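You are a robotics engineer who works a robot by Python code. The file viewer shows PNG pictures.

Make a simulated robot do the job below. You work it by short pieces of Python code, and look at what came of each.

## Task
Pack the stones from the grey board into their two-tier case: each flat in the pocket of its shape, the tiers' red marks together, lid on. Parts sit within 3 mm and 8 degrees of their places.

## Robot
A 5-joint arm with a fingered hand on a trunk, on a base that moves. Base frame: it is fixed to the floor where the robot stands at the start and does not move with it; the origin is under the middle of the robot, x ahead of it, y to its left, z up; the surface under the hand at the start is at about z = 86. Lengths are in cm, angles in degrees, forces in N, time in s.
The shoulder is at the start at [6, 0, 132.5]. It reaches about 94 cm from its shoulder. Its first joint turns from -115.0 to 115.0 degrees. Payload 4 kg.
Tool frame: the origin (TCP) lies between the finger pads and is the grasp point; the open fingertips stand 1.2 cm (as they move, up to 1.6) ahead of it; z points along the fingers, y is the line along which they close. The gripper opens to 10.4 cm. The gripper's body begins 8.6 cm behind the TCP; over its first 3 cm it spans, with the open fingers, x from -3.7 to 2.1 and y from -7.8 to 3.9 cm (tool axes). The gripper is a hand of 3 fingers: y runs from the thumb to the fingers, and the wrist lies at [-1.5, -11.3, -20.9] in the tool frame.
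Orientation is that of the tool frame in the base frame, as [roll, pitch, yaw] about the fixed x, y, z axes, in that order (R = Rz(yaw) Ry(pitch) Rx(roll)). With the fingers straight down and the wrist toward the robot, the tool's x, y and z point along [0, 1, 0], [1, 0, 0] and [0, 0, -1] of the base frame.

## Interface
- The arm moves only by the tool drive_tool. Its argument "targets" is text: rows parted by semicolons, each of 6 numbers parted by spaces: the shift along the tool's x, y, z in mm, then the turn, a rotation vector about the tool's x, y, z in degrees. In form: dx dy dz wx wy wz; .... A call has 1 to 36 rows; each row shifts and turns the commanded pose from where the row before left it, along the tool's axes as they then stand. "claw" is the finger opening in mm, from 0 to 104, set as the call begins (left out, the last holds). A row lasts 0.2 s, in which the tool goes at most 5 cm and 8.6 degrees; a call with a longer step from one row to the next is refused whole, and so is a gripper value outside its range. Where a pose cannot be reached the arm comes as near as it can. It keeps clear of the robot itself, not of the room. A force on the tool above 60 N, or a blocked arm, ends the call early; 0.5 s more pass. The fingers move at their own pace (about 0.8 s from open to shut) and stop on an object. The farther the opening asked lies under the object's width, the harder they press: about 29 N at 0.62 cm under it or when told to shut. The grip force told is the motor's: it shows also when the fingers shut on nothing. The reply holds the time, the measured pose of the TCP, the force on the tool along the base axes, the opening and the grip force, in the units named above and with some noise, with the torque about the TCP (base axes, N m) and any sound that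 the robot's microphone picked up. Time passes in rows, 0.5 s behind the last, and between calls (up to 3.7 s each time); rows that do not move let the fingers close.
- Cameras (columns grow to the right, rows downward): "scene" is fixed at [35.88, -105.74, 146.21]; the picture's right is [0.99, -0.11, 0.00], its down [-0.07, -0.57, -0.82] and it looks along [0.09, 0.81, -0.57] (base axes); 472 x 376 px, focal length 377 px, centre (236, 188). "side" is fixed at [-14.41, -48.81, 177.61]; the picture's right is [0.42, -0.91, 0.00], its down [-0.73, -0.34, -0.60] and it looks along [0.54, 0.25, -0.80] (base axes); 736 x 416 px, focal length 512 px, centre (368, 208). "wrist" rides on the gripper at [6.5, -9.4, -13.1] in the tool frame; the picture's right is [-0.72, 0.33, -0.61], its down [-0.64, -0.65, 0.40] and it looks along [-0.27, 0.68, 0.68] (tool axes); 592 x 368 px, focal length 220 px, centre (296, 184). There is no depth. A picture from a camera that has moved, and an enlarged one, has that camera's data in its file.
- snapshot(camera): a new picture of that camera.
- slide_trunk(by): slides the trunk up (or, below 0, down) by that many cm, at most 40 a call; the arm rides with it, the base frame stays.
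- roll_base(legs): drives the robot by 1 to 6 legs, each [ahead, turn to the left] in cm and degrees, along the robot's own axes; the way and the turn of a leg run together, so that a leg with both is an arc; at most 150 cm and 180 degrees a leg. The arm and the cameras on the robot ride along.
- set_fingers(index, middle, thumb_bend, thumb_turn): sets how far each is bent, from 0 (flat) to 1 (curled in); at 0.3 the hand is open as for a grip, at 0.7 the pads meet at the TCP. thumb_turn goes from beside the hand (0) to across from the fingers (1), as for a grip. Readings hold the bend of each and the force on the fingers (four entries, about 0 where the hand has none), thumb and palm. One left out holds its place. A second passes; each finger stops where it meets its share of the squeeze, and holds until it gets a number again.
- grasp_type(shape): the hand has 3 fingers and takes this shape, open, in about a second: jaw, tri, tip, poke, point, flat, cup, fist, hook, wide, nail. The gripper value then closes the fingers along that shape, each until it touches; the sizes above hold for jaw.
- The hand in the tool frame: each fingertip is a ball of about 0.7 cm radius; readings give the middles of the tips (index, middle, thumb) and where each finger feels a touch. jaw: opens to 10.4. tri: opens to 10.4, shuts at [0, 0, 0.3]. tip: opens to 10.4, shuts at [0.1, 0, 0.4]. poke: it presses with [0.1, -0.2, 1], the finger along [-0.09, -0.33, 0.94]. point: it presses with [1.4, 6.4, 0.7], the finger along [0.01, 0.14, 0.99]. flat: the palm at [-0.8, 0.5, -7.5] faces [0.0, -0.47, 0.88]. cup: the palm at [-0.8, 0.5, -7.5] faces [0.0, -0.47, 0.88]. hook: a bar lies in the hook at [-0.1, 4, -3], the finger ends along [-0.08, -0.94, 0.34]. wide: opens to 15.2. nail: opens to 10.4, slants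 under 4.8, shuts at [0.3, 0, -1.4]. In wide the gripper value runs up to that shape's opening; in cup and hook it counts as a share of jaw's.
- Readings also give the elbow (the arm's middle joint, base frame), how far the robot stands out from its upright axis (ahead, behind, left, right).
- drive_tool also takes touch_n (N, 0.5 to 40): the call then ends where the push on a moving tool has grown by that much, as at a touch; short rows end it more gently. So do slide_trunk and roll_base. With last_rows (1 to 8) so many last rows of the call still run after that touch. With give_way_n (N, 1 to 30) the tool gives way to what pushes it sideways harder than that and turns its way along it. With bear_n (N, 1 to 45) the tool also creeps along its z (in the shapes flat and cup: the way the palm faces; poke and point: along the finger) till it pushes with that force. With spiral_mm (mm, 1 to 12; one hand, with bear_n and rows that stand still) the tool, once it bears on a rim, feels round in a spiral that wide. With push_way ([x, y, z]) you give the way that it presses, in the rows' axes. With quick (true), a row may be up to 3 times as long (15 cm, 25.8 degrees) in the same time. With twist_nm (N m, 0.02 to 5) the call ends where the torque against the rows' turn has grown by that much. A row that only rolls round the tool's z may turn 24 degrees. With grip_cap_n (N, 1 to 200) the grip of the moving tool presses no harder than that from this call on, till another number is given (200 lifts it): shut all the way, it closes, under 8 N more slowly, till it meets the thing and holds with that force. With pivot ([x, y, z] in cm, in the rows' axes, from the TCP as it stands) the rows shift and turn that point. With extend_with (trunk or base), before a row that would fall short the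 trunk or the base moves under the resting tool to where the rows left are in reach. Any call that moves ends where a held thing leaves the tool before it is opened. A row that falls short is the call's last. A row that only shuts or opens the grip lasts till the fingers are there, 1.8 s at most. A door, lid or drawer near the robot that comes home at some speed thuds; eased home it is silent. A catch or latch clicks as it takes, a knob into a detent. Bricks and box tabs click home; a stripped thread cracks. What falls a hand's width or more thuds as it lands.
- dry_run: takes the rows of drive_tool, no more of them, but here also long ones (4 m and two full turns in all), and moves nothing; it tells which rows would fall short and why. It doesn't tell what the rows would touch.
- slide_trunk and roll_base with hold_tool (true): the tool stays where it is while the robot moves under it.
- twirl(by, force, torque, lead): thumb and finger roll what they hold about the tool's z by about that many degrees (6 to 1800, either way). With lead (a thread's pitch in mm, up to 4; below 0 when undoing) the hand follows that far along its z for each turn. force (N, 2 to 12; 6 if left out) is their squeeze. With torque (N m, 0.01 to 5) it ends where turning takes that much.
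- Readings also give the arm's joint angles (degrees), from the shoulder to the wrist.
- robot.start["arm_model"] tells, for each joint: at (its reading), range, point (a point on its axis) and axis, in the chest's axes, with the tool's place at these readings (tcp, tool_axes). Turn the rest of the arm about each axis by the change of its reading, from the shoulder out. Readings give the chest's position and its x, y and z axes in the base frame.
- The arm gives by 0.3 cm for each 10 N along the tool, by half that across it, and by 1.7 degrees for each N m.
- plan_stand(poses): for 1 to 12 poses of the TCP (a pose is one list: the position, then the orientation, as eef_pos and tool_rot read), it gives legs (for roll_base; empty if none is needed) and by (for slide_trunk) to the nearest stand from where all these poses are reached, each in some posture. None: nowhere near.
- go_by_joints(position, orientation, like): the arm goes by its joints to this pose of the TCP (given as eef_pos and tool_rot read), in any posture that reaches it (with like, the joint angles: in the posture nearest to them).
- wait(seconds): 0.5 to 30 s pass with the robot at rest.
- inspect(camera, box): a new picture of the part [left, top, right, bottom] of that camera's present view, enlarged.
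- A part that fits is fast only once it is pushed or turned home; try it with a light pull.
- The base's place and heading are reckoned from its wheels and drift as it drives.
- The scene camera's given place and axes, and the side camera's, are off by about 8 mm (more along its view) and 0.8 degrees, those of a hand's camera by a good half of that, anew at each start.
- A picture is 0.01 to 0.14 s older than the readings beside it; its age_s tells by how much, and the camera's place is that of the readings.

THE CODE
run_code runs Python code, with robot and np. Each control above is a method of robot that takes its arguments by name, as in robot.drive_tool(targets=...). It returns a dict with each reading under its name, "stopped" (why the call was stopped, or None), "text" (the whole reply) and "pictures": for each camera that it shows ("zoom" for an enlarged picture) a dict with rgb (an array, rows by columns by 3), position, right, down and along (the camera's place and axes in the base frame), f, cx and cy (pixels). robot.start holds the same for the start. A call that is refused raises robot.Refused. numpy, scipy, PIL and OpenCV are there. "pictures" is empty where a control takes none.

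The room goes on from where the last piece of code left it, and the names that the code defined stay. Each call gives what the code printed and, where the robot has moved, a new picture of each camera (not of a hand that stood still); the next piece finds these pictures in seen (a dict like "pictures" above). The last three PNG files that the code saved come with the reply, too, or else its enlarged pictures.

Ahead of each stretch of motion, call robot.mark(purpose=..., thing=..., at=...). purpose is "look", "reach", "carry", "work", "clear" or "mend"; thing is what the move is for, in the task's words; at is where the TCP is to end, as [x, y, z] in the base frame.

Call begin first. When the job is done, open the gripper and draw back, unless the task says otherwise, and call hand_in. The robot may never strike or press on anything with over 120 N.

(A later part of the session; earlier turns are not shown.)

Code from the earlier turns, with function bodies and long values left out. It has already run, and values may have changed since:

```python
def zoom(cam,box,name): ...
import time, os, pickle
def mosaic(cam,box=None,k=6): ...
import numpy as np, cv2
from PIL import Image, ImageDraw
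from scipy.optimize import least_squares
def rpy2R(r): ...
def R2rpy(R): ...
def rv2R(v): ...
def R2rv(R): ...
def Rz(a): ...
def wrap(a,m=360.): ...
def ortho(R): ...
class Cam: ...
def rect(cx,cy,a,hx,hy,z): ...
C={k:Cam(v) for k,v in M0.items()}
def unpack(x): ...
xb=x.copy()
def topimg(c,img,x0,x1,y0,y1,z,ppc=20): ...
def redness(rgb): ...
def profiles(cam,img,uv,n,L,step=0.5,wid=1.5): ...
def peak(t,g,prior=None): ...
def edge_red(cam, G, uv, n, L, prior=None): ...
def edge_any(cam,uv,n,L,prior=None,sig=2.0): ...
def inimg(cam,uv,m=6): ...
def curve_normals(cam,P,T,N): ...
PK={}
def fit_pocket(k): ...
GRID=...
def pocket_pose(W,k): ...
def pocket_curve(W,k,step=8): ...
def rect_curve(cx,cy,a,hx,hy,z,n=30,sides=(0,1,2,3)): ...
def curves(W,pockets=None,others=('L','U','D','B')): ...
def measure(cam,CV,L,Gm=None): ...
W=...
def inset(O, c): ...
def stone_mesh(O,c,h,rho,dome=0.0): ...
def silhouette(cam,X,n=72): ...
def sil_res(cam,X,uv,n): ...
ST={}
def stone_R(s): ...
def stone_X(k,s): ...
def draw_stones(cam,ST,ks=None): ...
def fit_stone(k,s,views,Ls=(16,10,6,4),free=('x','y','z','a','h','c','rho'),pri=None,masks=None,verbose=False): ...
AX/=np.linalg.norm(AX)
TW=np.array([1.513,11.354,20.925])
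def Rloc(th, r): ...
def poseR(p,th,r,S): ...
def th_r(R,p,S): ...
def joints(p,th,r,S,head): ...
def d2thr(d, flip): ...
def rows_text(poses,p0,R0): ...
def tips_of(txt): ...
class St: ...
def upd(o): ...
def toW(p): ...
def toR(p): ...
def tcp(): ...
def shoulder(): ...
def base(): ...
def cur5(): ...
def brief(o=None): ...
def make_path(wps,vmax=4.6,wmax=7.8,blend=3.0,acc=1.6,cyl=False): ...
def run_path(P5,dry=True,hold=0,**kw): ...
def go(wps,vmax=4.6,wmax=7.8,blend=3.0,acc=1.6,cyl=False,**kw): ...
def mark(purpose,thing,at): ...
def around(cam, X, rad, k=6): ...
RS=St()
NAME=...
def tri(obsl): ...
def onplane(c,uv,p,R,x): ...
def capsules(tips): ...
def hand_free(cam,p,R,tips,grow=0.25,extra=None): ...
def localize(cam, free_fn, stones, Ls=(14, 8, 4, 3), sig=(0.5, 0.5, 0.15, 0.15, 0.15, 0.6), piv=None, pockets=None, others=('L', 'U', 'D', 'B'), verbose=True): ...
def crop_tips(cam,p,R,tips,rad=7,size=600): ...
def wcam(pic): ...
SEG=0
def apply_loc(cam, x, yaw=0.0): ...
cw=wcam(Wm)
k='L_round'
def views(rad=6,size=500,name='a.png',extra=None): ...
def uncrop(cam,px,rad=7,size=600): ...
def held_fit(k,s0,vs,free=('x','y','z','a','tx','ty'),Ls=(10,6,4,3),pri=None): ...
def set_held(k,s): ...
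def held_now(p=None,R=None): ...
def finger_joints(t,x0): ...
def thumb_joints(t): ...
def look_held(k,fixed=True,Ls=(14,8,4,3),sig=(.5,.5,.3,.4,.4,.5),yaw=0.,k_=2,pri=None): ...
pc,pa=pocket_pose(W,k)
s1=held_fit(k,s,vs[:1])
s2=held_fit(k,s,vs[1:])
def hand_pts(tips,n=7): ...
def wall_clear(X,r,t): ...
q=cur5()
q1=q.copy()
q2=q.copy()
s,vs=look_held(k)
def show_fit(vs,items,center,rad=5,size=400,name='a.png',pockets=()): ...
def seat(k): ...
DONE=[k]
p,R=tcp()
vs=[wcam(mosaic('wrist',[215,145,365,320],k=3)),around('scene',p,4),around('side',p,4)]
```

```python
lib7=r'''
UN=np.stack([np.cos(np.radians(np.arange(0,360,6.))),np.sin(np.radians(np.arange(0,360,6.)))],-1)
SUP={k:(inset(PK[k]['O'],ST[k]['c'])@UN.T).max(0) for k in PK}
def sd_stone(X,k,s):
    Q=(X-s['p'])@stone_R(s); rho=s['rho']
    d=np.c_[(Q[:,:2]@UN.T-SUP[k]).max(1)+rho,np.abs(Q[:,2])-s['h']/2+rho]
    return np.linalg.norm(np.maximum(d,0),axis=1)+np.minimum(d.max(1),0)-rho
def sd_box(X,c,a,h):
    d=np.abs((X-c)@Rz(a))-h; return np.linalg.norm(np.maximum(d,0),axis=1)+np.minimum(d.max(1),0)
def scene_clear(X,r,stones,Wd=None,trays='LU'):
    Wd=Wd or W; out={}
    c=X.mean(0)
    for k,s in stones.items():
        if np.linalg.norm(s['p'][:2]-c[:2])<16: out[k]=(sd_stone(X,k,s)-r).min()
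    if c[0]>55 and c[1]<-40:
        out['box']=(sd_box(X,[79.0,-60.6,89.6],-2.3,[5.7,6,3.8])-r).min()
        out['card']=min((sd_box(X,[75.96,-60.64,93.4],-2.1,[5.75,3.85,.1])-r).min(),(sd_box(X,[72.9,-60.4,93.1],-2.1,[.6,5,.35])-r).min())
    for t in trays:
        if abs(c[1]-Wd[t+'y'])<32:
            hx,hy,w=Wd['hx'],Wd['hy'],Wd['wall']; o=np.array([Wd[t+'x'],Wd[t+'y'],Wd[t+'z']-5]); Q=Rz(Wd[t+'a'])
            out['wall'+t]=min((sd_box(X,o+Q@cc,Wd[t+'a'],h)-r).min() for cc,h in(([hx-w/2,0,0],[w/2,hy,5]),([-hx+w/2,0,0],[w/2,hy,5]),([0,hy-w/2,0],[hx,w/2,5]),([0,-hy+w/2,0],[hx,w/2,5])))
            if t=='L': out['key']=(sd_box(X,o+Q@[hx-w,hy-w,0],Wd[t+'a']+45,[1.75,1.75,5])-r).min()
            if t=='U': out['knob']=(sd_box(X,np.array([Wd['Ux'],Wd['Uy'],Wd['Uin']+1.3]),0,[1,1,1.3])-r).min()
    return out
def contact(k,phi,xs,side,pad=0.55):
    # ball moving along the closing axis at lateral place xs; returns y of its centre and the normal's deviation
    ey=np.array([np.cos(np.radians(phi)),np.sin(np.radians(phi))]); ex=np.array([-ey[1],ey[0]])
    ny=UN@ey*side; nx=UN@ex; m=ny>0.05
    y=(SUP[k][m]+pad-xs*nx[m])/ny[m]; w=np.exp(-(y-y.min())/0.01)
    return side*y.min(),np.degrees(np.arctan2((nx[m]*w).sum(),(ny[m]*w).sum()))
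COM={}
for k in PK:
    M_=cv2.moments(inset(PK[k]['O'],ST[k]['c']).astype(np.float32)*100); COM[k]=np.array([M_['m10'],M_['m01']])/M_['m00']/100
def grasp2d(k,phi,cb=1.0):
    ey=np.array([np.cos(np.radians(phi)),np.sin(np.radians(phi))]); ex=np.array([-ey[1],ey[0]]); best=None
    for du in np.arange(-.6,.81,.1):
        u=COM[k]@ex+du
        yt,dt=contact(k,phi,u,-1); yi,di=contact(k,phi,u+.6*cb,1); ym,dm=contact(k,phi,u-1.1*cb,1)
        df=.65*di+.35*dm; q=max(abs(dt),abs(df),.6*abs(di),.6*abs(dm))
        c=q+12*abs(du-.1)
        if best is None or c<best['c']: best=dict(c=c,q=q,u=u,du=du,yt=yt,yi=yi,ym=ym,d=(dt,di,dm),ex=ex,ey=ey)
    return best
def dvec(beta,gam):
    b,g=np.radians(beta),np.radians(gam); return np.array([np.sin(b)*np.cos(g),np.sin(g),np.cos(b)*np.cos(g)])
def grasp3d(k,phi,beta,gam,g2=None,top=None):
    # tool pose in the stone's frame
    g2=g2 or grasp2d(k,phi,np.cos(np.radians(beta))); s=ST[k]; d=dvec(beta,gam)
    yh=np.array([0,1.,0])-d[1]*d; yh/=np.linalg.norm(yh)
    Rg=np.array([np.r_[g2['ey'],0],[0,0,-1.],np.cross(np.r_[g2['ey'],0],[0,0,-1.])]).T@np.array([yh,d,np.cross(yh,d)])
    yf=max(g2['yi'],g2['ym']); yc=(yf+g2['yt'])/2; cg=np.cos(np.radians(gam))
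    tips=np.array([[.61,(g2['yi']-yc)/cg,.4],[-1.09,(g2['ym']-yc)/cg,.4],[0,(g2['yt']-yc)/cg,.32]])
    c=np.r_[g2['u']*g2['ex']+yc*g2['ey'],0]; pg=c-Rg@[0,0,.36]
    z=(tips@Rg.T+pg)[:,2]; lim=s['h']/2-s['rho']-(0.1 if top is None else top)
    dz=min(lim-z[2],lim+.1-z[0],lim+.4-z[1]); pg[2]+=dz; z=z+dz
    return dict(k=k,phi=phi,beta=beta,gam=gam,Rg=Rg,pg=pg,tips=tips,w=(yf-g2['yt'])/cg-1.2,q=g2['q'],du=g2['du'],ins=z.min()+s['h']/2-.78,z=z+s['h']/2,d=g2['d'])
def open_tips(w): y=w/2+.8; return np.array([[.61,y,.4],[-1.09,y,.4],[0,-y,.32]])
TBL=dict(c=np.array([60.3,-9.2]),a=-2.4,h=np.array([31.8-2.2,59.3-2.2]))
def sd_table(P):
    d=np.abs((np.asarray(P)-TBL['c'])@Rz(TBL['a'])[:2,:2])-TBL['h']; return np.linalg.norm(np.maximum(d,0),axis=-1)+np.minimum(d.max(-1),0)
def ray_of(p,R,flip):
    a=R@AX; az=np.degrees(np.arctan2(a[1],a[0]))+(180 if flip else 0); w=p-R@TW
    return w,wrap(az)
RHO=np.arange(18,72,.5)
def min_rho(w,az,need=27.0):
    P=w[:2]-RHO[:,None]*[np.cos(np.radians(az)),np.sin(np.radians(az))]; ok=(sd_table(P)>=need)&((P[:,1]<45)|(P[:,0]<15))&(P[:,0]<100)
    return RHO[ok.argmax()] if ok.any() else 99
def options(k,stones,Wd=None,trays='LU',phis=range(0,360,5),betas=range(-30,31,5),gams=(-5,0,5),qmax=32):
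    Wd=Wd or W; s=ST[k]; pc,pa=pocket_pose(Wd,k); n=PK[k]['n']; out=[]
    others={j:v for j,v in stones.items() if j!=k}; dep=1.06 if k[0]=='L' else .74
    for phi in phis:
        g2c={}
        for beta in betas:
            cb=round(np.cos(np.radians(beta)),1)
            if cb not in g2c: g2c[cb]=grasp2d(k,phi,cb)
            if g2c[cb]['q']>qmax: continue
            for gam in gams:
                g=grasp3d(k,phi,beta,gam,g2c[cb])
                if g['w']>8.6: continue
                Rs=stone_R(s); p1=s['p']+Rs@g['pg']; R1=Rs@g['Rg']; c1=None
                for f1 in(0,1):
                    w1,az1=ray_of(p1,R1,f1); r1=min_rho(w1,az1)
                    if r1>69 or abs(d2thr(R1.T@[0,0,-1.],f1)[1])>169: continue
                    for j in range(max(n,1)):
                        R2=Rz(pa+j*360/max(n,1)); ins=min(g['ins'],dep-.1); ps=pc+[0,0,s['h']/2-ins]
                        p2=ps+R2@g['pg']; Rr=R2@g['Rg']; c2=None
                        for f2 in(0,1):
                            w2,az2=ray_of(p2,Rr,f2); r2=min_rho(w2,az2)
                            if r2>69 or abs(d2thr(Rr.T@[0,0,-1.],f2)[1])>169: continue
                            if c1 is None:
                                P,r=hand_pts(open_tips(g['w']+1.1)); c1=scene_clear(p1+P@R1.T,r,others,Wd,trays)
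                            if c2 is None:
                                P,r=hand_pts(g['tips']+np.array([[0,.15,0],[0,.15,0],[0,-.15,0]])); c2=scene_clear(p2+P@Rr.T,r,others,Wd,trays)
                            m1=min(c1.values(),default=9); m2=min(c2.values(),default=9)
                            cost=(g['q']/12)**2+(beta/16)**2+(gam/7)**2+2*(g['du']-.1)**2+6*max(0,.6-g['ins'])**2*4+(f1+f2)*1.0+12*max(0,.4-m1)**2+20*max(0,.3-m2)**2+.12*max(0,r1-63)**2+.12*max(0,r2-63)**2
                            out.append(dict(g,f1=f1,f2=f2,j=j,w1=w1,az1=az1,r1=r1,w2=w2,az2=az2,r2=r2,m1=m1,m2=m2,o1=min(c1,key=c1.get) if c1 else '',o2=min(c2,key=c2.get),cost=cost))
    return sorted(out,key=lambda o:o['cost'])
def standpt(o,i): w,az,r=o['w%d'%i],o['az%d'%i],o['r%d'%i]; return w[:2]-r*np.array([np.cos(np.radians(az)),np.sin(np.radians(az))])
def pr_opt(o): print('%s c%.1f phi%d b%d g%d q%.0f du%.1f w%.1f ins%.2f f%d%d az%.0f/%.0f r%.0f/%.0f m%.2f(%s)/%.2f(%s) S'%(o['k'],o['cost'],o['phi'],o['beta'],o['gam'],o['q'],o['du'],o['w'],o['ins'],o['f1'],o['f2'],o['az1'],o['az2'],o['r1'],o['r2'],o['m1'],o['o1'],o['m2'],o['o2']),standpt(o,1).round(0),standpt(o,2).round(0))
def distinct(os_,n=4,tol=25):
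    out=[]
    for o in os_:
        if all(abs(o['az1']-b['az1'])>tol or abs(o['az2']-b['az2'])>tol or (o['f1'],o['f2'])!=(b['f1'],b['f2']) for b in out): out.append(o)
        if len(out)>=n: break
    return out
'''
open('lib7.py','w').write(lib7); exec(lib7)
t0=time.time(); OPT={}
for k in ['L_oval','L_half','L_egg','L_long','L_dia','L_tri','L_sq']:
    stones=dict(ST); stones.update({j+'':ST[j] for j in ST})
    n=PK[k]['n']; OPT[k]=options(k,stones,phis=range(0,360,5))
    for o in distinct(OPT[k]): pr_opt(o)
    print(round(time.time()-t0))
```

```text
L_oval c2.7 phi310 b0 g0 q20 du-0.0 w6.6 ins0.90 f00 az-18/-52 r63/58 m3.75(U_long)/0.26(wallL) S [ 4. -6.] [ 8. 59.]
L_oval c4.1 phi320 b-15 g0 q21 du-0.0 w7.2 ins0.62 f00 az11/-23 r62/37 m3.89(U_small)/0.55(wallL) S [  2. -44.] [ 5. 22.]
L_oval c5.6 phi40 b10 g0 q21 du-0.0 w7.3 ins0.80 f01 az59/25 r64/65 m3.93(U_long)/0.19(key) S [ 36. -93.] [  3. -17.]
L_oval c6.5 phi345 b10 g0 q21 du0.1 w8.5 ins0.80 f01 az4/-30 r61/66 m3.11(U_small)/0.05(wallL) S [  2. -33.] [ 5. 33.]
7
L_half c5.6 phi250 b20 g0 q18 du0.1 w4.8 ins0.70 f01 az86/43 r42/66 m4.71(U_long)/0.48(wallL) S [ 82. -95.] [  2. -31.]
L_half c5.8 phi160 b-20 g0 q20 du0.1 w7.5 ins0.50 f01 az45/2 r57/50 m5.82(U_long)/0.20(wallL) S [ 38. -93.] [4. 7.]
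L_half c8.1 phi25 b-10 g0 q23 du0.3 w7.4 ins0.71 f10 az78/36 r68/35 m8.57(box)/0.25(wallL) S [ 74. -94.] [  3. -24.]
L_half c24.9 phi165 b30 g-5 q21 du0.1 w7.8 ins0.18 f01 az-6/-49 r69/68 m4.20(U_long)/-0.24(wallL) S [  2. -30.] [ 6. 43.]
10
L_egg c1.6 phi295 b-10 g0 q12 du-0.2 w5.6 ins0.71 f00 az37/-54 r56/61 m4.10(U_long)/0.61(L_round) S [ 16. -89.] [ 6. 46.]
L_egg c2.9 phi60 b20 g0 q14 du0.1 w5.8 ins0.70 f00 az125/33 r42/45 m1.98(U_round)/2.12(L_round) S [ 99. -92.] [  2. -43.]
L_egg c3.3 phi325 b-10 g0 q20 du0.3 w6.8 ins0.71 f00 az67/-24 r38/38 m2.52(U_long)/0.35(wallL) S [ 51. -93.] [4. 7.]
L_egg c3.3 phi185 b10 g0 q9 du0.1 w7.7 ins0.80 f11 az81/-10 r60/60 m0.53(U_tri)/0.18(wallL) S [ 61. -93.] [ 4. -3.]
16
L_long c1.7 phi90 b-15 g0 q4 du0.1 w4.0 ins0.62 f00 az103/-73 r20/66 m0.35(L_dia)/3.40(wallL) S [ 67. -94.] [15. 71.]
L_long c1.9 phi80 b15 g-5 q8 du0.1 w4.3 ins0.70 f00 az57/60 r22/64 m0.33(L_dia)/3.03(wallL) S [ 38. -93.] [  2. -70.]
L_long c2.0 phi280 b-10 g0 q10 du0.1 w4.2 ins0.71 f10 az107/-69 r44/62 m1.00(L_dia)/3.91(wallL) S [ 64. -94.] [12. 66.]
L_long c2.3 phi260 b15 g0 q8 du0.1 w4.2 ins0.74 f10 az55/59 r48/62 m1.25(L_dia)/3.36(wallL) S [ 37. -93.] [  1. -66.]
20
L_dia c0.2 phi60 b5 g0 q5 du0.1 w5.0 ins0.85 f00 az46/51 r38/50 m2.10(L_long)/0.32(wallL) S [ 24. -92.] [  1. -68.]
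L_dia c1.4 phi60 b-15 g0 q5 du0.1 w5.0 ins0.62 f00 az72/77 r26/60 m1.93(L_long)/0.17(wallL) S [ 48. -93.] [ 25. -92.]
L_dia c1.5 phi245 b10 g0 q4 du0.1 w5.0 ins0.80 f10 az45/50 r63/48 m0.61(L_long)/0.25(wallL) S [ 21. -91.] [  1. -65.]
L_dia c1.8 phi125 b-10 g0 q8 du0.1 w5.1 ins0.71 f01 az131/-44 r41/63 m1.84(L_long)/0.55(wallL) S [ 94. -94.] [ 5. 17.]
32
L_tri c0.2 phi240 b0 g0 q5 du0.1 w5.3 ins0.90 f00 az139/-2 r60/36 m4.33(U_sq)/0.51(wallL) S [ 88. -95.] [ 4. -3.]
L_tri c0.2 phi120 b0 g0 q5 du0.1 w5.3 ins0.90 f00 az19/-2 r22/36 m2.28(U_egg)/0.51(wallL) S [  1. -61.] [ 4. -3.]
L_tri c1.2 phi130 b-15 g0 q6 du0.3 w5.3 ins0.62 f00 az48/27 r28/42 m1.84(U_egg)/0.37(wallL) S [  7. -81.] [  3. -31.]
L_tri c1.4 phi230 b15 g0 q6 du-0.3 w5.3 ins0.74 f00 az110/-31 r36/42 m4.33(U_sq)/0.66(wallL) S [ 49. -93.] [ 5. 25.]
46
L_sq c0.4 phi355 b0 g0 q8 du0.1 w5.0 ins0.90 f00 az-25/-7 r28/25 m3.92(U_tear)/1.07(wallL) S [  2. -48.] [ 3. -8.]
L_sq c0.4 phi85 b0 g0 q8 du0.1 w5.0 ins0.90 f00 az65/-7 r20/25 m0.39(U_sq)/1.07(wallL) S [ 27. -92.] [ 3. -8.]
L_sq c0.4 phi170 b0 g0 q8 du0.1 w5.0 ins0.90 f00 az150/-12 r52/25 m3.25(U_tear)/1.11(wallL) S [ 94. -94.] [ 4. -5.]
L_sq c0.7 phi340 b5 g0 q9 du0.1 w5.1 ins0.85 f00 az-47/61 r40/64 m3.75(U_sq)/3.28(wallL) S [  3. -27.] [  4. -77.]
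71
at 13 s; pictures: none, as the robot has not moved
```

```python
def sper(P):
    q=(np.asarray(P)-TBL['c'])@Rz(TBL['a'])[:2,:2]; hx,hy=TBL['h']
    if q[1]>=-hy: return q[1]
    if q[0]<=-hx: return -hy-31*np.arctan2(-hy-q[1],-hx-q[0])
    return -hy-31*np.pi/2-(q[0]+hx)
def prune(os_,cmax=7,g=4):
    best={}; c0=os_[0]['cost']
    for o in os_:
        if o['cost']>c0+cmax: break
        o['s1']=sper(standpt(o,1)); o['s2']=sper(standpt(o,2)); key=(round(o['s1']/g),round(o['s2']/g))
        if key not in best: best[key]=o
    return list(best.values())
def tcost(d): d=np.abs(d); return np.where(d<4,0,1.5+d/35)
def sequence(OP,s0,send=None,before=()):
    ks=list(OP); n=len(ks); A={k:(np.array([o['s1'] for o in OP[k]]),np.array([o['s2'] for o in OP[k]]),np.array([o['cost'] for o in OP[k]])) for k in ks}
    grid=np.arange(-200,100,2.); gi=lambda s: np.clip(np.round((s+200)/2).astype(int),0,len(grid)-1)
    Tm={}
    for k in ks:
        s1,s2,c=A[k]; cc=tcost(grid[:,None]-s1[None])+(c+tcost(s2-s1))[None]; T=np.full((len(grid),len(grid)),1e9); I=np.zeros(T.shape,int)
        for j,e in enumerate(gi(s2)):
            m=cc[:,j]<T[:,e]; T[m,e]=cc[m,j]; I[m,e]=j
        Tm[k]=(T,I)
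    V={(1<<n)-1:(np.zeros(len(grid)) if send is None else tcost(grid-send))}; ch={}
    for m in range((1<<n)-2,-1,-1):
        best=np.full(len(grid),1e9); arg=np.zeros((len(grid),2),int)
        for i,k in enumerate(ks):
            if m>>i&1 or any(b==k and a in ks and not m>>ks.index(a)&1 for a,b in before): continue
            t=Tm[k][0]+V[m|1<<i][None]; e=t.argmin(1); v=t.min(1); u=v<best; best[u]=v[u]; arg[u]=np.c_[np.full(u.sum(),i),e[u]]
        V[m]=best; ch[m]=arg
    m=0; g=gi(np.array(s0)); tot=V[0][g]; seq=[]
    while m!=(1<<n)-1:
        i,e=ch[m][g]; seq.append(OP[ks[i]][Tm[ks[i]][1][g,e]]); m|=1<<i; g=e
    return seq,tot
OP={k:prune(v) for k,v in OPT.items()}; print({k:len(v) for k,v in OP.items()})
seq,tot=sequence(OP,sper(shoulder()[:2]),send=sper([6,35])); print(tot)
for o in seq: pr_opt(o)
```

```text
{'L_oval': 40, 'L_half': 44, 'L_egg': 50, 'L_long': 112, 'L_dia': 143, 'L_tri': 322, 'L_sq': 507}
54.769792254424566
L_sq c1.1 phi325 b5 g0 q12 du0.1 w5.2 ins0.85 f00 az-62/46 r60/44 m2.72(U_sq)/2.39(wallL) S [ 4. -1.] [  2. -52.]
L_long c1.9 phi80 b15 g-5 q8 du0.1 w4.3 ins0.70 f00 az57/60 r22/64 m0.33(L_dia)/3.03(wallL) S [ 38. -93.] [  2. -70.]
L_dia c1.4 phi60 b-15 g0 q5 du0.1 w5.0 ins0.62 f00 az72/77 r26/60 m1.93(L_long)/0.17(wallL) S [ 48. -93.] [ 25. -92.]
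L_half c6.2 phi160 b-15 g0 q20 du0.1 w7.5 ins0.62 f01 az39/-3 r66/50 m5.82(U_long)/0.11(wallL) S [ 28. -92.] [ 4. 10.]
L_tri c1.7 phi15 b-15 g0 q10 du0.4 w5.4 ins0.62 f00 az-67/32 r52/46 m3.56(U_tear)/0.34(wallL) S [ 4. 10.] [  2. -37.]
L_oval c3.6 phi320 b-10 g0 q21 du-0.0 w7.2 ins0.71 f00 az5/-29 r61/40 m3.88(U_small)/0.45(wallL) S [  2. -36.] [ 5. 28.]
L_egg c1.8 phi300 b-10 g0 q14 du-0.1 w5.8 ins0.71 f00 az42/-49 r52/54 m3.70(U_long)/0.75(L_round) S [ 22. -91.] [ 5. 37.]
at 13 s; pictures: none, as the robot has not moved
```

```python
for uv in [(790,690),(765,665),(722,570),(520,128),(735,195),(800,255)]: print(uv,cw.onz(uv,0).round(0),end='; ')
print(C['wrist'].onz((1150,300),0),C['side'].onz((1625+1600,352+380),0))
lib8=r'''
BP=np.array([[7,32.8],[-7,32.8],[7,-32.8],[-7,-32.8]])
def base_clear(P,H):
    c=sd_table(P)-28.8; h=np.radians(H); cs,sn=np.cos(h),np.sin(h)
    for a,b in BP: c=np.minimum(c,sd_table(P+np.stack([a*cs-b*sn,a*sn+b*cs],-1)))
    c=np.minimum(c,np.minimum(P[...,1]+125,np.minimum(106-P[...,0],P[...,0]+45)))
    return np.minimum(c,np.where(P[...,1]>35,22-P[...,0],99))
def leg_poses(b,A,T,m=10):
    # A,T: (N,n) arc lengths and turns
    P=np.tile(np.asarray(b[:2],float),(len(A),1)); H=np.full(len(A),float(b[2])); Ps=[];Hs=[]; s=np.arange(1,m+1)/m
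    for j in range(A.shape[1]):
        t=T[:,j,None]*s; ch=A[:,j,None]*s*np.sinc(t/360); d=np.radians(H[:,None]+t/2)
        Q=P[:,None]+np.stack([ch*np.cos(d),ch*np.sin(d)],-1); Ps.append(Q); Hs.append(H[:,None]+t); P=Q[:,-1]; H=H+T[:,j]
    return np.concatenate(Ps,1),np.concatenate(Hs,1)
def plan_base(b,w,az,rlo,rhi,margin=2.5,endm=2.5,az_also=(),N=30000,seed=0,hand=None,rpen=None,iters=4):
    rs=np.random.RandomState(seed); u=np.array([np.cos(np.radians(az)),np.sin(np.radians(az))]); c0=float(base_clear(np.array(b[:2]),b[2])); best={}
    def ev(n,Z):
        rho=np.clip(Z[:,0],rlo,rhi); T=Z[:,1:1+n]; Hh=b[2]+T.sum(1); hr=np.radians(Hh)
        E=w[:2]-rho[:,None]*u-6*np.stack([np.cos(hr),np.sin(hr)],-1); D=E-np.asarray(b[:2])
        d=np.radians(b[2]+np.cumsum(T,1)-T/2); V=np.stack([np.cos(d),np.sin(d)],-1); Cc=np.zeros((len(Z),n))
        if n==1:
            Cc[:,0]=(D*V[:,0]).sum(1); miss=np.abs(D[:,0]*V[:,0,1]-D[:,1]*V[:,0,0])
        else:
            Cc[:,:n-2]=Z[:,1+n:]; D=D-(Cc[:,:n-2,None]*V[:,:n-2]).sum(1); a,c=V[:,-2],V[:,-1]; det=a[:,0]*c[:,1]-a[:,1]*c[:,0]; det=np.where(np.abs(det)<1e-6,1e-6,det)
            Cc[:,-2]=(D[:,0]*c[:,1]-D[:,1]*c[:,0])/det; Cc[:,-1]=(a[:,0]*D[:,1]-a[:,1]*D[:,0])/det; miss=np.zeros(len(Z))
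        A=Cc/np.sinc(T/360); cost=np.sqrt(A**2+(.45*T)**2).sum(1)+14*n+.1*np.abs(T).sum(1)+(rpen(rho) if rpen else 0)
        ok=(np.abs(wrap(Hh-az))<=103)&(np.abs(A).max(1)<149)&(np.abs(T).max(1)<175)&(miss<.3)&(base_clear(E,Hh)>=endm)
        for a2 in az_also: ok&=np.abs(wrap(Hh-a2))<=103
        i=np.where(ok)[0]; i=i[np.argsort(cost[i])][:6000]
        if len(i):
            P,H=leg_poses(b,A[i],T[i]); mv=np.linalg.norm(P-np.asarray(b[:2]),axis=-1); me=np.linalg.norm(P-E[i][:,None],axis=-1)
            need=np.minimum(np.minimum(margin+1,min(c0,margin)-.3+.1*mv),endm-.1+.1*me)
            g=(base_clear(P,H)>=need).all(1)
            if hand is not None:
                hh=np.radians(H); X=P[...,0]+hand[0]*np.cos(hh)-hand[1]*np.sin(hh); Y=P[...,1]+hand[0]*np.sin(hh)+hand[1]*np.cos(hh)
                g&=((X<118)&(X>-70)&(Y<95)&(Y>-150)).all(1)
            i=i[g]
            for j in i[:3000]:
                key=(n,int(np.floor(wrap(Hh[j])/15)))
                if key not in best or cost[j]<best[key]['cost']: best[key]=dict(cost=cost[j],legs=np.c_[A[j],T[j]],end=np.r_[E[j],wrap(Hh[j])],rho=rho[j],Z=Z[j])
    for n in (1,2,3,4):
        Z=np.c_[rs.uniform(rlo,rhi,N),rs.uniform(-130,130,(N,n))*(rs.rand(N,n)**.5),rs.uniform(-60,60,(N,max(n-2,0)))*rs.rand(N,max(n-2,0))]; ev(n,Z)
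    for it in range(iters):
        for n in (1,2,3,4):
            Zs=[v['Z'] for kk,v in best.items() if kk[0]==n]
            if Zs:
                Z=np.repeat(np.array(Zs),500,0); ev(n,Z+rs.randn(*Z.shape)*np.r_[2,[10]*n,[5]*max(n-2,0)]*0.6**it)
    out={}
    for (n,hb),v in best.items():
        if hb not in out or v['cost']<out[hb]['cost']: out[hb]=v
    return sorted(out.values(),key=lambda v:v['cost'])
def rho_range(w,Sz=None,Dmax=67.5):
    dz=(shoulder()[2] if Sz is None else Sz)-w[2]
    return max(20,np.sqrt(max(0,29**2-max(0,abs(dz)-6)**2))),np.sqrt(Dmax**2-dz**2)
def solve_pose(Rs_rel,ps_rel,pos,yaw,x0,S=None,wy=5.,n=1):
    # tool pose (5 numbers) that puts the held thing (pose in the tool frame) level at pos with that yaw
    S=shoulder() if S is None else S
    def f(x):
        p=np.array(pos,float)
        for _ in range(3): R=poseR(p,x[0],x[1],S)[0]; p=pos-R@ps_rel
        Q=R@Rs_rel; e=R2rv(Q@Rz(-yaw)) if n else np.r_[np.degrees(np.cross([0,0,1],Q[:,2]))[:2],0]
        return p,e
    so=least_squares(lambda x:f(x)[1]*[1,1,wy],x0,bounds=([-80,-170],[80,170])); p,e=f(so.x)
    return np.r_[p,so.x],e
def pick_pose(o,s=None,S=None,wb=0.25):
    # keeps the closing line's direction and slope, lets the lean give
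    S=shoulder() if S is None else S; s=s or ST[o['k']]; Rs=stone_R(s); k=o['k']; g2=grasp2d(k,o['phi'],np.cos(np.radians(o['beta'])))
    def f(x):
        g=grasp3d(k,o['phi']+x[2],x[0],x[1],g2 if abs(x[2])<1e-9 else g2r(x[2]),o.get('top')); p=s['p']+Rs@g['pg']; R=Rs@g['Rg']; w,az=ray_of(p,R,o['f1'])
        return g,p,R,wrap(np.degrees(np.arctan2(w[1]-S[1],w[0]-S[0]))-az)
    def g2r(d):
        g=dict(g2); Q=Rz(d)[:2,:2]; g['ex']=Q@g2['ex']; g['ey']=Q@g2['ey']; return g
    so=least_squares(lambda x:np.r_[f(x)[3]*20,(x[0]-o['beta'])*wb,x[1]-o['gam'],x[2]*o.get('wphi',.5)],[o['beta'],o['gam'],0.],diff_step=None)
    x=so.x; g2=grasp2d(k,o['phi']+x[2],np.cos(np.radians(x[0]))); g=grasp3d(k,o['phi']+x[2],x[0],x[1],g2,o.get('top')); p=s['p']+Rs@g['pg']; R=Rs@g['Rg']
    th,r=d2thr(R.T@[0,0,-1.],o['f1'])
    return np.r_[p,th,r],g
def clear5(q,tips,skip=(),S=None,dz=(0,)):
    R=poseR(q[:3],q[3],q[4],shoulder() if S is None else S)[0]; P,r=hand_pts(tips); out={}
    for z in dz:
        for kk,v in scene_clear(q[:3]+[0,0,z]+P@R.T,r,{j:v for j,v in ST.items() if j not in skip}).items(): out[kk]=min(out.get(kk,9),v)
    return {kk:round(float(v),2) for kk,v in out.items() if v<1.2}
def path_clear(P5,tips,held=None,skip=()):
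    S=shoulder(); P,r=hand_pts(tips); Q=np.vstack([cur5()[None],P5]); out={}
    if held:
        s=ST[held['k']]; V=stone_mesh(PK[held['k']]['O'],s['c'],s['h'],s['rho'])[::23]@held['R'].T+held['p']; P=np.vstack([P,V]); r=np.r_[r,np.zeros(len(V))]
    P=np.vstack([P,[[6.5,-9.4,-13.1]]]); r=np.r_[r,3.]
    st={j:v for j,v in ST.items() if j not in skip and not(held and j==held['k'])}
    for A,B in zip(Q[:-1],Q[1:]):
        for t in(.33,.66,1):
            q=A+t*(B-A); R=poseR(q[:3],q[3],q[4],S)[0]
            for kk,v in scene_clear(q[:3]+P@R.T,r,st).items(): out[kk]=min(out.get(kk,9),v)
    return {kk:round(float(v),2) for kk,v in out.items() if v<1.0}
def coarse(cam,free_fn,stones,piv,rng=4.,arng=3.):
    im=np.log(cv2.GaussianBlur(cam.rgb,(0,0),1.5).astype(np.float32)+12)
    gx=cv2.Sobel(im,-1,1,0)/8; gy=cv2.Sobel(im,-1,0,1)/8; Ms=[]
    for a in np.arange(8)*np.pi/8:
        g=gx*np.cos(a)+gy*np.sin(a); o=-gx*np.sin(a)+gy*np.cos(a); f=lambda g: np.sqrt(g.mean(2)**2+4*((g-g.mean(2)[...,None])**2).sum(2))
        Ms.append(cv2.GaussianBlur(cv2.dilate(np.clip((f(g)-f(o))/0.03,0,1),np.ones((3,3))),(0,0),2.0)*(free_fn.m==0))
    Ms=np.array(Ms); X=[];Nn=[]
    for k,(P,T,N) in curves(W).items():
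        st=2 if '_' in k else 1
        if k in DONE: continue
        ok=((P-cam.p)@cam.R[:,2])>3; uv,n=curve_normals(cam,P,T,N); X.append(P[ok][::st]); Nn.append(n[ok][::st])
    for k in stones:
        V=stone_X(k,ST[k])
        if ((V-cam.p)@cam.R[:,2]).min()<3: continue
        P,n=silhouette(cam,V,30); X.append(V[(cam.proj(V)@n.T).argmax(0)]); Nn.append(n)
    X=np.vstack(X); Nn=np.vstack(Nn); uv=cam.proj(X); H,W_=Ms.shape[1:]
    ok=inimg(cam,uv,-60)&(np.linalg.norm(X-cam.p,axis=1)<75); X=X[ok]; b=np.round(np.arctan2(Nn[ok,1],Nn[ok,0])/(np.pi/8)).astype(int)%8
    if len(X)<40: return None
    g=np.arange(-rng,rng+.01,.25); D=np.stack(np.meshgrid(g,g,[0.]),-1).reshape(-1,3); res=[]
    for a in np.arange(-arng,arng+.01,.75):
        uv=cam.proj(((X-piv)[None]-D[:,None])@Rz(a)+piv); j=uv[...,0].astype(int); i=uv[...,1].astype(int); v=(i>=0)&(i<H)&(j>=0)&(j<W_)
        sc=(Ms[b[None],np.clip(i,0,H-1),np.clip(j,0,W_-1)]*v).sum(1); m=sc.argmax(); res.append((sc[m],a,D[m],np.median(sc)))
    sc,a,d,med=max(res,key=lambda t:t[0]); print('coarse',d[:2],a,'score %.0f med %.0f n %d'%(sc,med,len(X)))
    return d,a
'''
open('lib8.py','w').write(lib8); exec(lib8)
o=seq[0]; q,g=pick_pose(o); print(q,{a:np.round(g[a],2) for a in('phi','beta','gam','w','q','d','z','ins')})
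print(clear5(q,open_tips(g['w']+1.2),skip=['L_sq']),joints(q[:3],q[3],q[4],shoulder(),0))
t0=time.time()
for v in plan_base(base(),o['w2'],o['az2'],*rho_range(o['w2']))[:6]: print(round(v['cost']),v['legs'].round(0).tolist(),v['end'].round(0),round(v['rho']))
print(time.time()-t0)
Image.fromarray(np.zeros((8,8,3),np.uint8)).save('a.png')
```

```text
(790, 690) [ -55. -184.    0.]; (765, 665) [ -42. -177.    0.]; (722, 570) [  -9. -177.    0.]; (520, 128) [ 183. -175.    0.]; (735, 195) [ 176. -370.    0.]; (800, 255) [ 126. -442.    0.]; [222.57  -0.11   0.  ] [184.18 -89.4    0.  ]
[ 38.48 -63.59  89.01  37.45 -10.48] {'phi': np.float64(324.76), 'beta': np.float64(6.35), 'gam': np.float64(0.01), 'w': np.float64(5.19), 'q': np.float64(11.96), 'd': array([ -0.61,  17.7 , -19.93]), 'z': array([1.61, 1.8 , 1.76]), 'ins': np.float64(0.83)}
{} {'q1': np.float64(63.64474226929315), 'q2': np.float64(80.94025589491523), 'q4': np.float64(58.136994251795144), 'q6': np.float64(3.4703975301335754), 'q7': np.float64(-10.480379668373951), 'D': np.float64(64.28818838589744)}
139 [[-9.0, 77.0], [-64.0, 25.0]] [ -7. -68. 102.] 58
139 [[-8.0, 73.0], [-65.0, 32.0]] [ -7. -68. 105.] 59
139 [[-9.0, 87.0], [-62.0, 3.0]] [ -8. -68.  90.] 58
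141 [[-8.0, 61.0], [-67.0, 59.0]] [ -6. -68. 120.] 59
144 [[-8.0, 52.0], [-68.0, 83.0]] [ -3. -66. 135.] 57
149 [[-12.0, 94.0], [-65.0, -19.0]] [-13. -72.  75.] 64
3.6564815044403076
at 13 s; pictures: a.png
```

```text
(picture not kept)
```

```python
lib9=r'''
def tiny(): Image.fromarray(np.zeros((8,8,3),np.uint8)).save('z.png')
def look(k_=2,Ls=(12,7,4,3),sig=(.6,.6,.3,.4,.4,.5),yaw=0.,find=False,skip=(),rng=4.):
    cz=wcam(mosaic('wrist',[0,0,400,368],k=k_)); p,R=tcp(); h=RS.held
    ex=[stone_X(h['k'],held_now())] if h else None; st=[j for j in ST if j not in skip and not(h and j==h['k']) and j not in DONE]
    if find:
        r=coarse(cz,hand_free(cz,p,R,RS.tips,extra=ex),st,p,rng)
        if r is None: return cz,0.
        d,a=r; RS.ea+=a; RS.et=p+d-Rz(RS.ea)@RS.pr; cz=wcam(cz.pic); p,R=tcp(); ex=[stone_X(h['k'],held_now())] if h else None
    ex=(ex or [])+[stone_X(j,ST[j])+[0,0,0] for j in DONE if ((stone_X(j,ST[j])-cz.p)@cz.R[:,2]).min()>3]
    x,inl=localize(cz,hand_free(cz,p,R,RS.tips,extra=ex),st,Ls=Ls,sig=sig,piv=p,pockets=[j for j in GRID if j not in DONE])
    if inl>0.55: apply_loc(cz,x,yaw)
    return cz,inl
def reach(o,extra=1.2,up=None,hover=3.0,zt=95.,cyl=32):
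    k=o['k']; q,g=pick_pose(o); op=g['w']+extra; c=cur5(); wps=[]
    pre=q.copy(); pre[2]+=hover
    if up: wps.append(np.r_[c[:2],c[2]+up,c[3:]])
    d=np.linalg.norm(c[:2]-q[:2])
    if d>4: wps.append(np.r_[q[:2],max(zt,pre[2]+2),q[3:]])
    P5=make_path(wps+[pre],cyl=cyl); cl=path_clear(P5,open_tips(op))
    print('pick',q.round(1),'phi %.0f beta %.1f gam %.1f q %.0f w %.2f'%(g['phi'],g['beta'],g['gam'],g['q'],g['w']),'z',g['z'].round(2),'clear',clear5(q,open_tips(op),skip=[k],dz=(0,1,2)),'path',cl,'D %.1f'%joints(q[:3],q[3],q[4],shoulder(),0)['D'])
    assert min(cl.values(),default=1)>0.0
    mark('reach',NAME[k],q); kw={} if abs(op*10-RS.claw)<3.5 else dict(claw=round(op*10)); RS.claw=kw.get('claw',RS.claw)
    run_path(P5,**kw); brief(); RS.cur=o
def grab(o,force=12,refit=True,lift=None):
    k=o['k']; cz,inl=look(); assert inl>0.7
    q,g=pick_pose(o); RS.g=g; c=cur5(); mid=q.copy(); mid[2]=c[2]-1.0
    print('corr',(q-c).round(2),'phi %.0f beta %.1f gam %.1f'%(g['phi'],g['beta'],g['gam']))
    r=go([mid,q],vmax=1.5,acc=0.8,blend=0.6); brief()
    assert not r['stopped'] and np.linalg.norm(r['contact_force'])<4
    r=upd(robot.drive_tool(targets='0 0 0 0 0 0',claw=0,grip_cap_n=force)); RS.claw=0; brief(); print('tips',RS.tips.tolist(),'touch',r.get('touch'))
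    set_held(k,ST[k]); s0=ST[k]
    s,vs=look_held(k); print('moved',(s['p']-s0['p']).round(2),'turned %.1f'%wrap(s['a']-s0['a'])); show_fit(vs,[(k,s)],s['p'],rad=6)
def look_held(k,fixed=True,find=False,yaw=0.,pri=None,Ls=(10,6,4,3),sig=(.6,.6,.3,.4,.4,.5)):
    cz,inl=look(find=find,yaw=yaw,sig=sig); assert inl>0.55
    p,R=tcp(); s=held_now(); vs=[cz]
    if fixed: vs+=[around('scene',p,4.5),around('side',p,4.5)]
    s=held_fit(k,s,vs,pri=pri,Ls=Ls)
    good=[i for i,(n,f) in enumerate(s['fit']) if f>0.4]
    if len(s['fit'])==len(vs) and 0<len(good)<len(vs): s=held_fit(k,held_now(),[vs[i] for i in good],pri=pri,Ls=Ls)
    old=RS.held; set_held(k,s)
    print('held',s['p'].round(2),'a %.1f'%s['a'],'tilt',s['tilt'].round(1),s['fit'],'slip',(RS.held['p']-old['p']).round(2),R2rv(RS.held['R']@old['R'].T).round(1))
    return s,vs
'''
open('lib9.py','w').write(lib9); exec(lib9)
RS.held=None; RS.claw=60
o=seq[0]; reach(o,up=5.5); grab(o)
```

```text
pick [ 38.5 -63.6  89.   37.5 -10.5] phi 325 beta 6.4 gam 0.0 q 12 w 5.19 z [1.61 1.8  1.76] clear {} path {'L_round': 0.47, 'wallL': 0.13} D 64.3
t 16.5 stop: None | tcp [ 38.53 -63.61  92.1 ] th,r [ 37.4 -10.7] yaw_y -55.1 F [0.5, 0.6, 0.3] w 6.47 grip 0.1 ff [0.0, 0.0, 0.0, 0.0, 0.0, 0.0] base [-0.   0.1  0. ] Sz 132.5
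loc [ 0.09  0.14 -0.05  0.2   0.13  0.01] sd [0.01 0.01 0.02] n 231 inl 0.95 {}
corr [-0.13 -0.11 -3.04  0.07  0.09] phi 325 beta 6.4 gam 0.0
t 17.7 stop: None | tcp [ 38.7  -63.59  89.01] th,r [ 37.5 -10.7] yaw_y -55.1 F [-0.2, -0.1, 0.3] w 6.47 grip 0.1 ff [0.0, 0.0, 0.0, 0.1, 0.0, 0.1] base [0.1 0.2 0. ] Sz 132.5
t 18.8 stop: None | tcp [ 38.69 -63.57  88.97] th,r [ 37.5 -10.7] yaw_y -55.1 F [0.0, 0.3, -0.4] w 4.87 grip 11.9 ff [3.6, 2.2, 0.1, 0.0, 6.2, 0.0] base [0.1 0.2 0. ] Sz 132.5
tips [[0.6, 2.95, 0.43], [-1.09, 3.08, 0.39], [-0.01, -3.45, 0.25]] touch [[0.48, 2.52, 0.39], [-1.03, 2.61, 0.49], [-0.08, -2.82, 0.34]]
loc [-0.07 -0.    0.09  0.1   0.18  0.03] sd [0.01 0.01 0.02] n 146 inl 0.82 {}
held [ 38.37 -63.67  88.09] a -18.5 tilt [0.2 0.8] [(33, 1.0), (36, 1.0), (40, 0.82)] slip [ 0.06 -0.02  0.07] [ 0.5 -0.5 -1.6]
moved [-0.03  0.05  0.02] turned 1.6
at 19 s; pictures: scene, wrist, side, a.png
```

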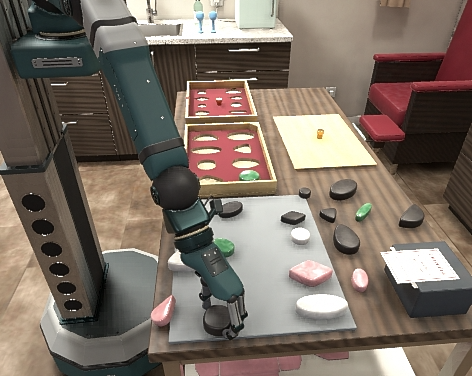

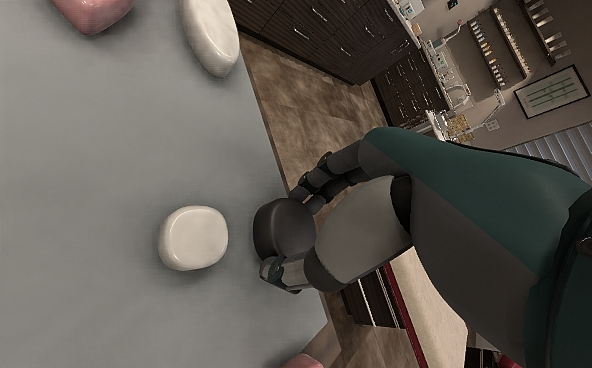

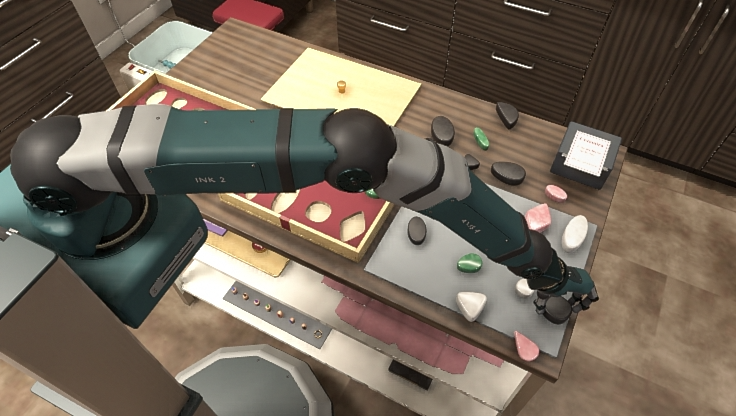

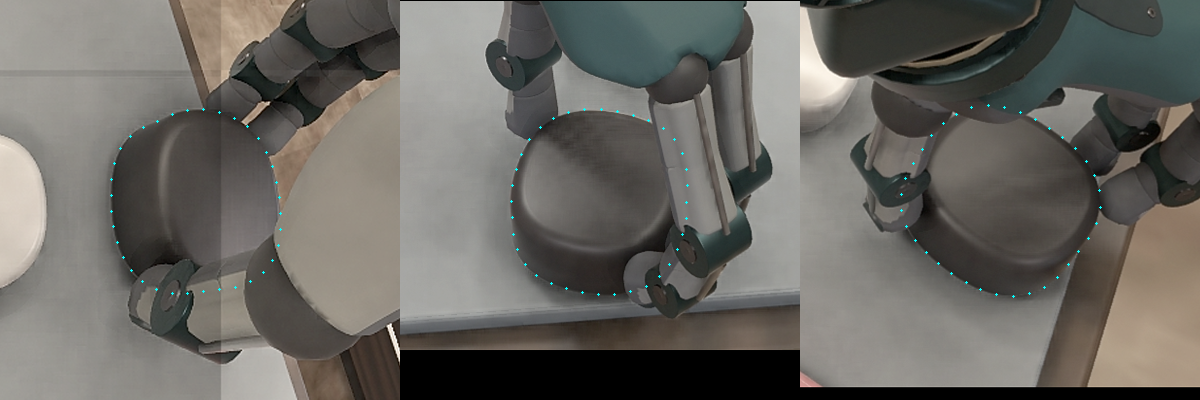

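```python
lib10=r'''
def place_ray(o,dz=0.):
    k=o['k']; pc,pa=pocket_pose(W,k); n=max(PK[k]['n'],1); h=RS.held; s=held_now(); best=None
    for j in range(n if PK[k]['n'] else 72):
        yaw=pa+j*(360/n if PK[k]['n'] else 5); R=Rz(yaw)@h['R'].T; p=pc+[0,0,s['h']/2+dz]-R@h['p']; w,az=ray_of(p,R,o['f2'])
        if best is None or abs(wrap(az-o['az2']))<abs(wrap(best[1]-o['az2'])): best=(w,az,yaw,p,R)
    return best
def choose_drive(w,az,nxt=None,az_also=(),top=7,hand=None,Dmax=67.,show=3,rlim=None,**kw):
    b=base(); lo,hi=rho_range(w,Dmax=Dmax)
    if rlim: lo,hi=max(lo,rlim[0]),min(hi,rlim[1])
    if hand is None: hand=(Rz(-b[2])@(tcp()[0]-np.r_[b[:2],0]))[:2]
    c=plan_base(b,w,az,lo,hi,az_also=az_also,hand=hand,rpen=lambda r:1.5*np.maximum(0,r-(hi-4)),**kw)[:top]
    for v in c:
        v['tot']=v['cost']
        if nxt:
            n2=plan_base(v['end'],nxt[0],nxt[1],*rho_range(nxt[0],Sz=nxt[2] if len(nxt)>2 else None),N=12000,iters=3); v['tot']+=n2[0]['cost'] if n2 else 500
    c.sort(key=lambda v:v['tot'])
    for v in c[:show]: print(round(v['cost']),round(v['tot']),v['legs'].round(0).tolist(),v['end'].round(0),'rho %.1f of %.1f'%(v['rho'],hi))
    return c[0]
def drive(v):
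    global SEG
    b0=base(); r=upd(robot.roll_base(legs=[[round(float(a),1),round(float(t),1)] for a,t in v['legs']])); SEG+=1; brief(); print('planned',v['end'].round(1),'clear %.1f'%base_clear(base()[:2],base()[2]))
    return r
def lift(dz=8.,to=None,**kw):
    c=cur5(); a=c.copy(); a[2]+=dz
    if to is None: r=go([a],vmax=3.0,acc=1.0,**kw)
    else:
        a[2]=c[2]+min(dz,6); r=go([a,to],acc=1.2,**kw)
    brief(); return r
'''
open('lib10.py','w').write(lib10); exec(lib10)
w,az,yaw,pp,RR=place_ray(o); print(az,yaw,pp)
v=choose_drive(w,az,nxt=(seq[1]['w1'],seq[1]['az1'])); tiny()
```

```text
43.22443280025624 87.62108302680875 [ 39.48 -11.25  90.08]
135 231 [[-9.0, 87.0], [-57.0, 3.0]] [ -8. -63.  90.] rho 54.2 of 63.4
134 244 [[-9.0, 82.0], [-58.0, 14.0]] [ -7. -63.  96.] rho 54.2 of 63.4
134 247 [[-9.0, 73.0], [-60.0, 32.0]] [ -8. -64. 105.] rho 56.0 of 63.4
at 19 s; pictures: z.png
```

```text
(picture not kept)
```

```python
mark('carry',NAME[o['k']],pp)
lift(8.5); r=drive(v); print(r['text'])
```

```text
t 20.3 stop: None | tcp [ 38.59 -63.64  97.78] th,r [ 37.5 -10.7] yaw_y -55.1 F [-0.7, -0.6, -1.3] w 4.7 grip 11.9 ff [7.4, 4.7, 0.0, 0.0, 11.7, 0.0] base [0.  0.2 0. ] Sz 132.5
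t 27.4 stop: None | tcp [ 57.51 -21.09  97.72] th,r [ 37.5 -10.4] yaw_y 37.6 F [0.7, 1.2, -2.1] w 4.63 grip 12.0 ff [7.2, 4.9, 0.1, 0.0, 11.5, 0.0] base [ -4.2 -62.9  93. ] Sz 132.5
planned [ -7.9 -63.   90. ] clear 0.6
time_s: 27.4
eef_pos: [57.46, -21.42, 97.57]
tool_rot: [180.0, 6.3, 127.6]
contact_force: [0.7, 1.2, -2.1]
moment: [0.01, -0.02, -0.03]
gripper_width: 4.63
grip_force: 12.0
shape: jaw
bend: [0.53, 0.52, 0.52, 1.0]
finger forces: [7.2, 4.9, 0.1, 0.0, 11.5, 0.0]
fingertips: [[0.65, 2.86, 0.37], [-1.1, 2.99, 0.41], [-0.03, -3.34, 0.33]]
touch: [[0.42, 2.49, 0.38], [-1.04, 2.59, 0.41], [-0.08, -2.83, 0.26]]
joint angles: [63.7, 68.7, 0.0, 67.2, 0.0, 6.5, -10.4]
elbow: [23.92, -41.33, 141.41]
trunk travel left (down, up): [-83.8, 15.2]
robot x, y, heading: [-4.73, -63.06, 93.3]
stands out: [43.3, 28.6, 32.6, 70.2]
chest position: [-4.27, -63.28, 132.5]
chest axes: [[-0.0525, 0.9986, -0.0004], [-0.9986, -0.0525, 0.0003], [0.0003, 0.0004, 1.0]]
at 27 s; pictures: scene, wrist, side
```

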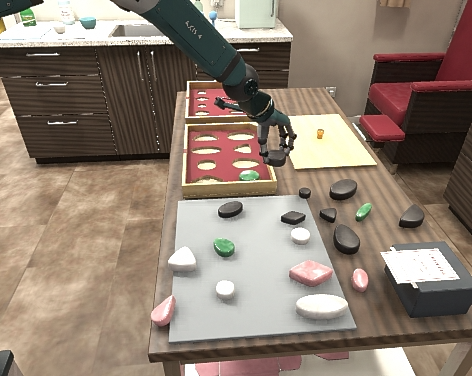

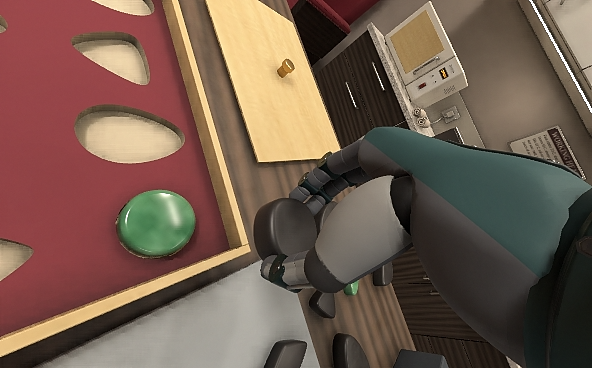

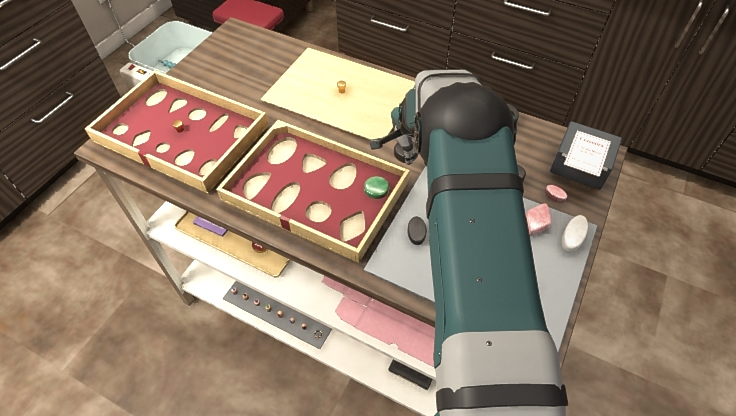

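```python
k=o['k']
cz,inl=look(find=True,yaw=1.,sig=(1,1,.3,.4,.4,1.5)); print(RS.ea,RS.et,base(),base_clear(base()[:2],base()[2]))
s,vs=look_held(k,yaw=1.); show_fit(vs,[(k,s)],s['p'],rad=6)
w,az,yaw,pp,RR=place_ray(o); pc,pa=pocket_pose(W,k)
q,e=solve_pose(RS.held['R'],RS.held['p'],pc+[0,0,s['h']/2+.7],yaw,cur5()[3:]); print(q,e,clear5(q-[0,0,1.4,0,0],RS.tips,skip=[k]))
```

```text
coarse [-1.25 -3.25] -2.25 score 304 med 112 n 569
loc [ 0.1  -0.06 -0.17  0.01 -0.04 -0.39] sd [0.01 0.01 0.01] n 472 inl 0.97 {}
-2.638056572016585 [-0.05 -0.36 -0.02] [ -7.23 -63.38  90.37] 3.1779309468112587
loc [-0.    0.   -0.    0.01 -0.04 -0.  ] sd [0.01 0.01 0.01] n 472 inl 0.97 {}
held [ 56.5  -24.65  96.61] a 71.7 tilt [0.1 0.2] [(32, 1.0), (47, 1.0), (41, 0.93)] slip [-0.03  0.03 -0.03] [-0.5  0.5 -0.1]
[ 39.46 -11.25  90.75  37.58  -8.84] [0.77 0.75 0.03] {}
at 27 s; pictures: a.png
```

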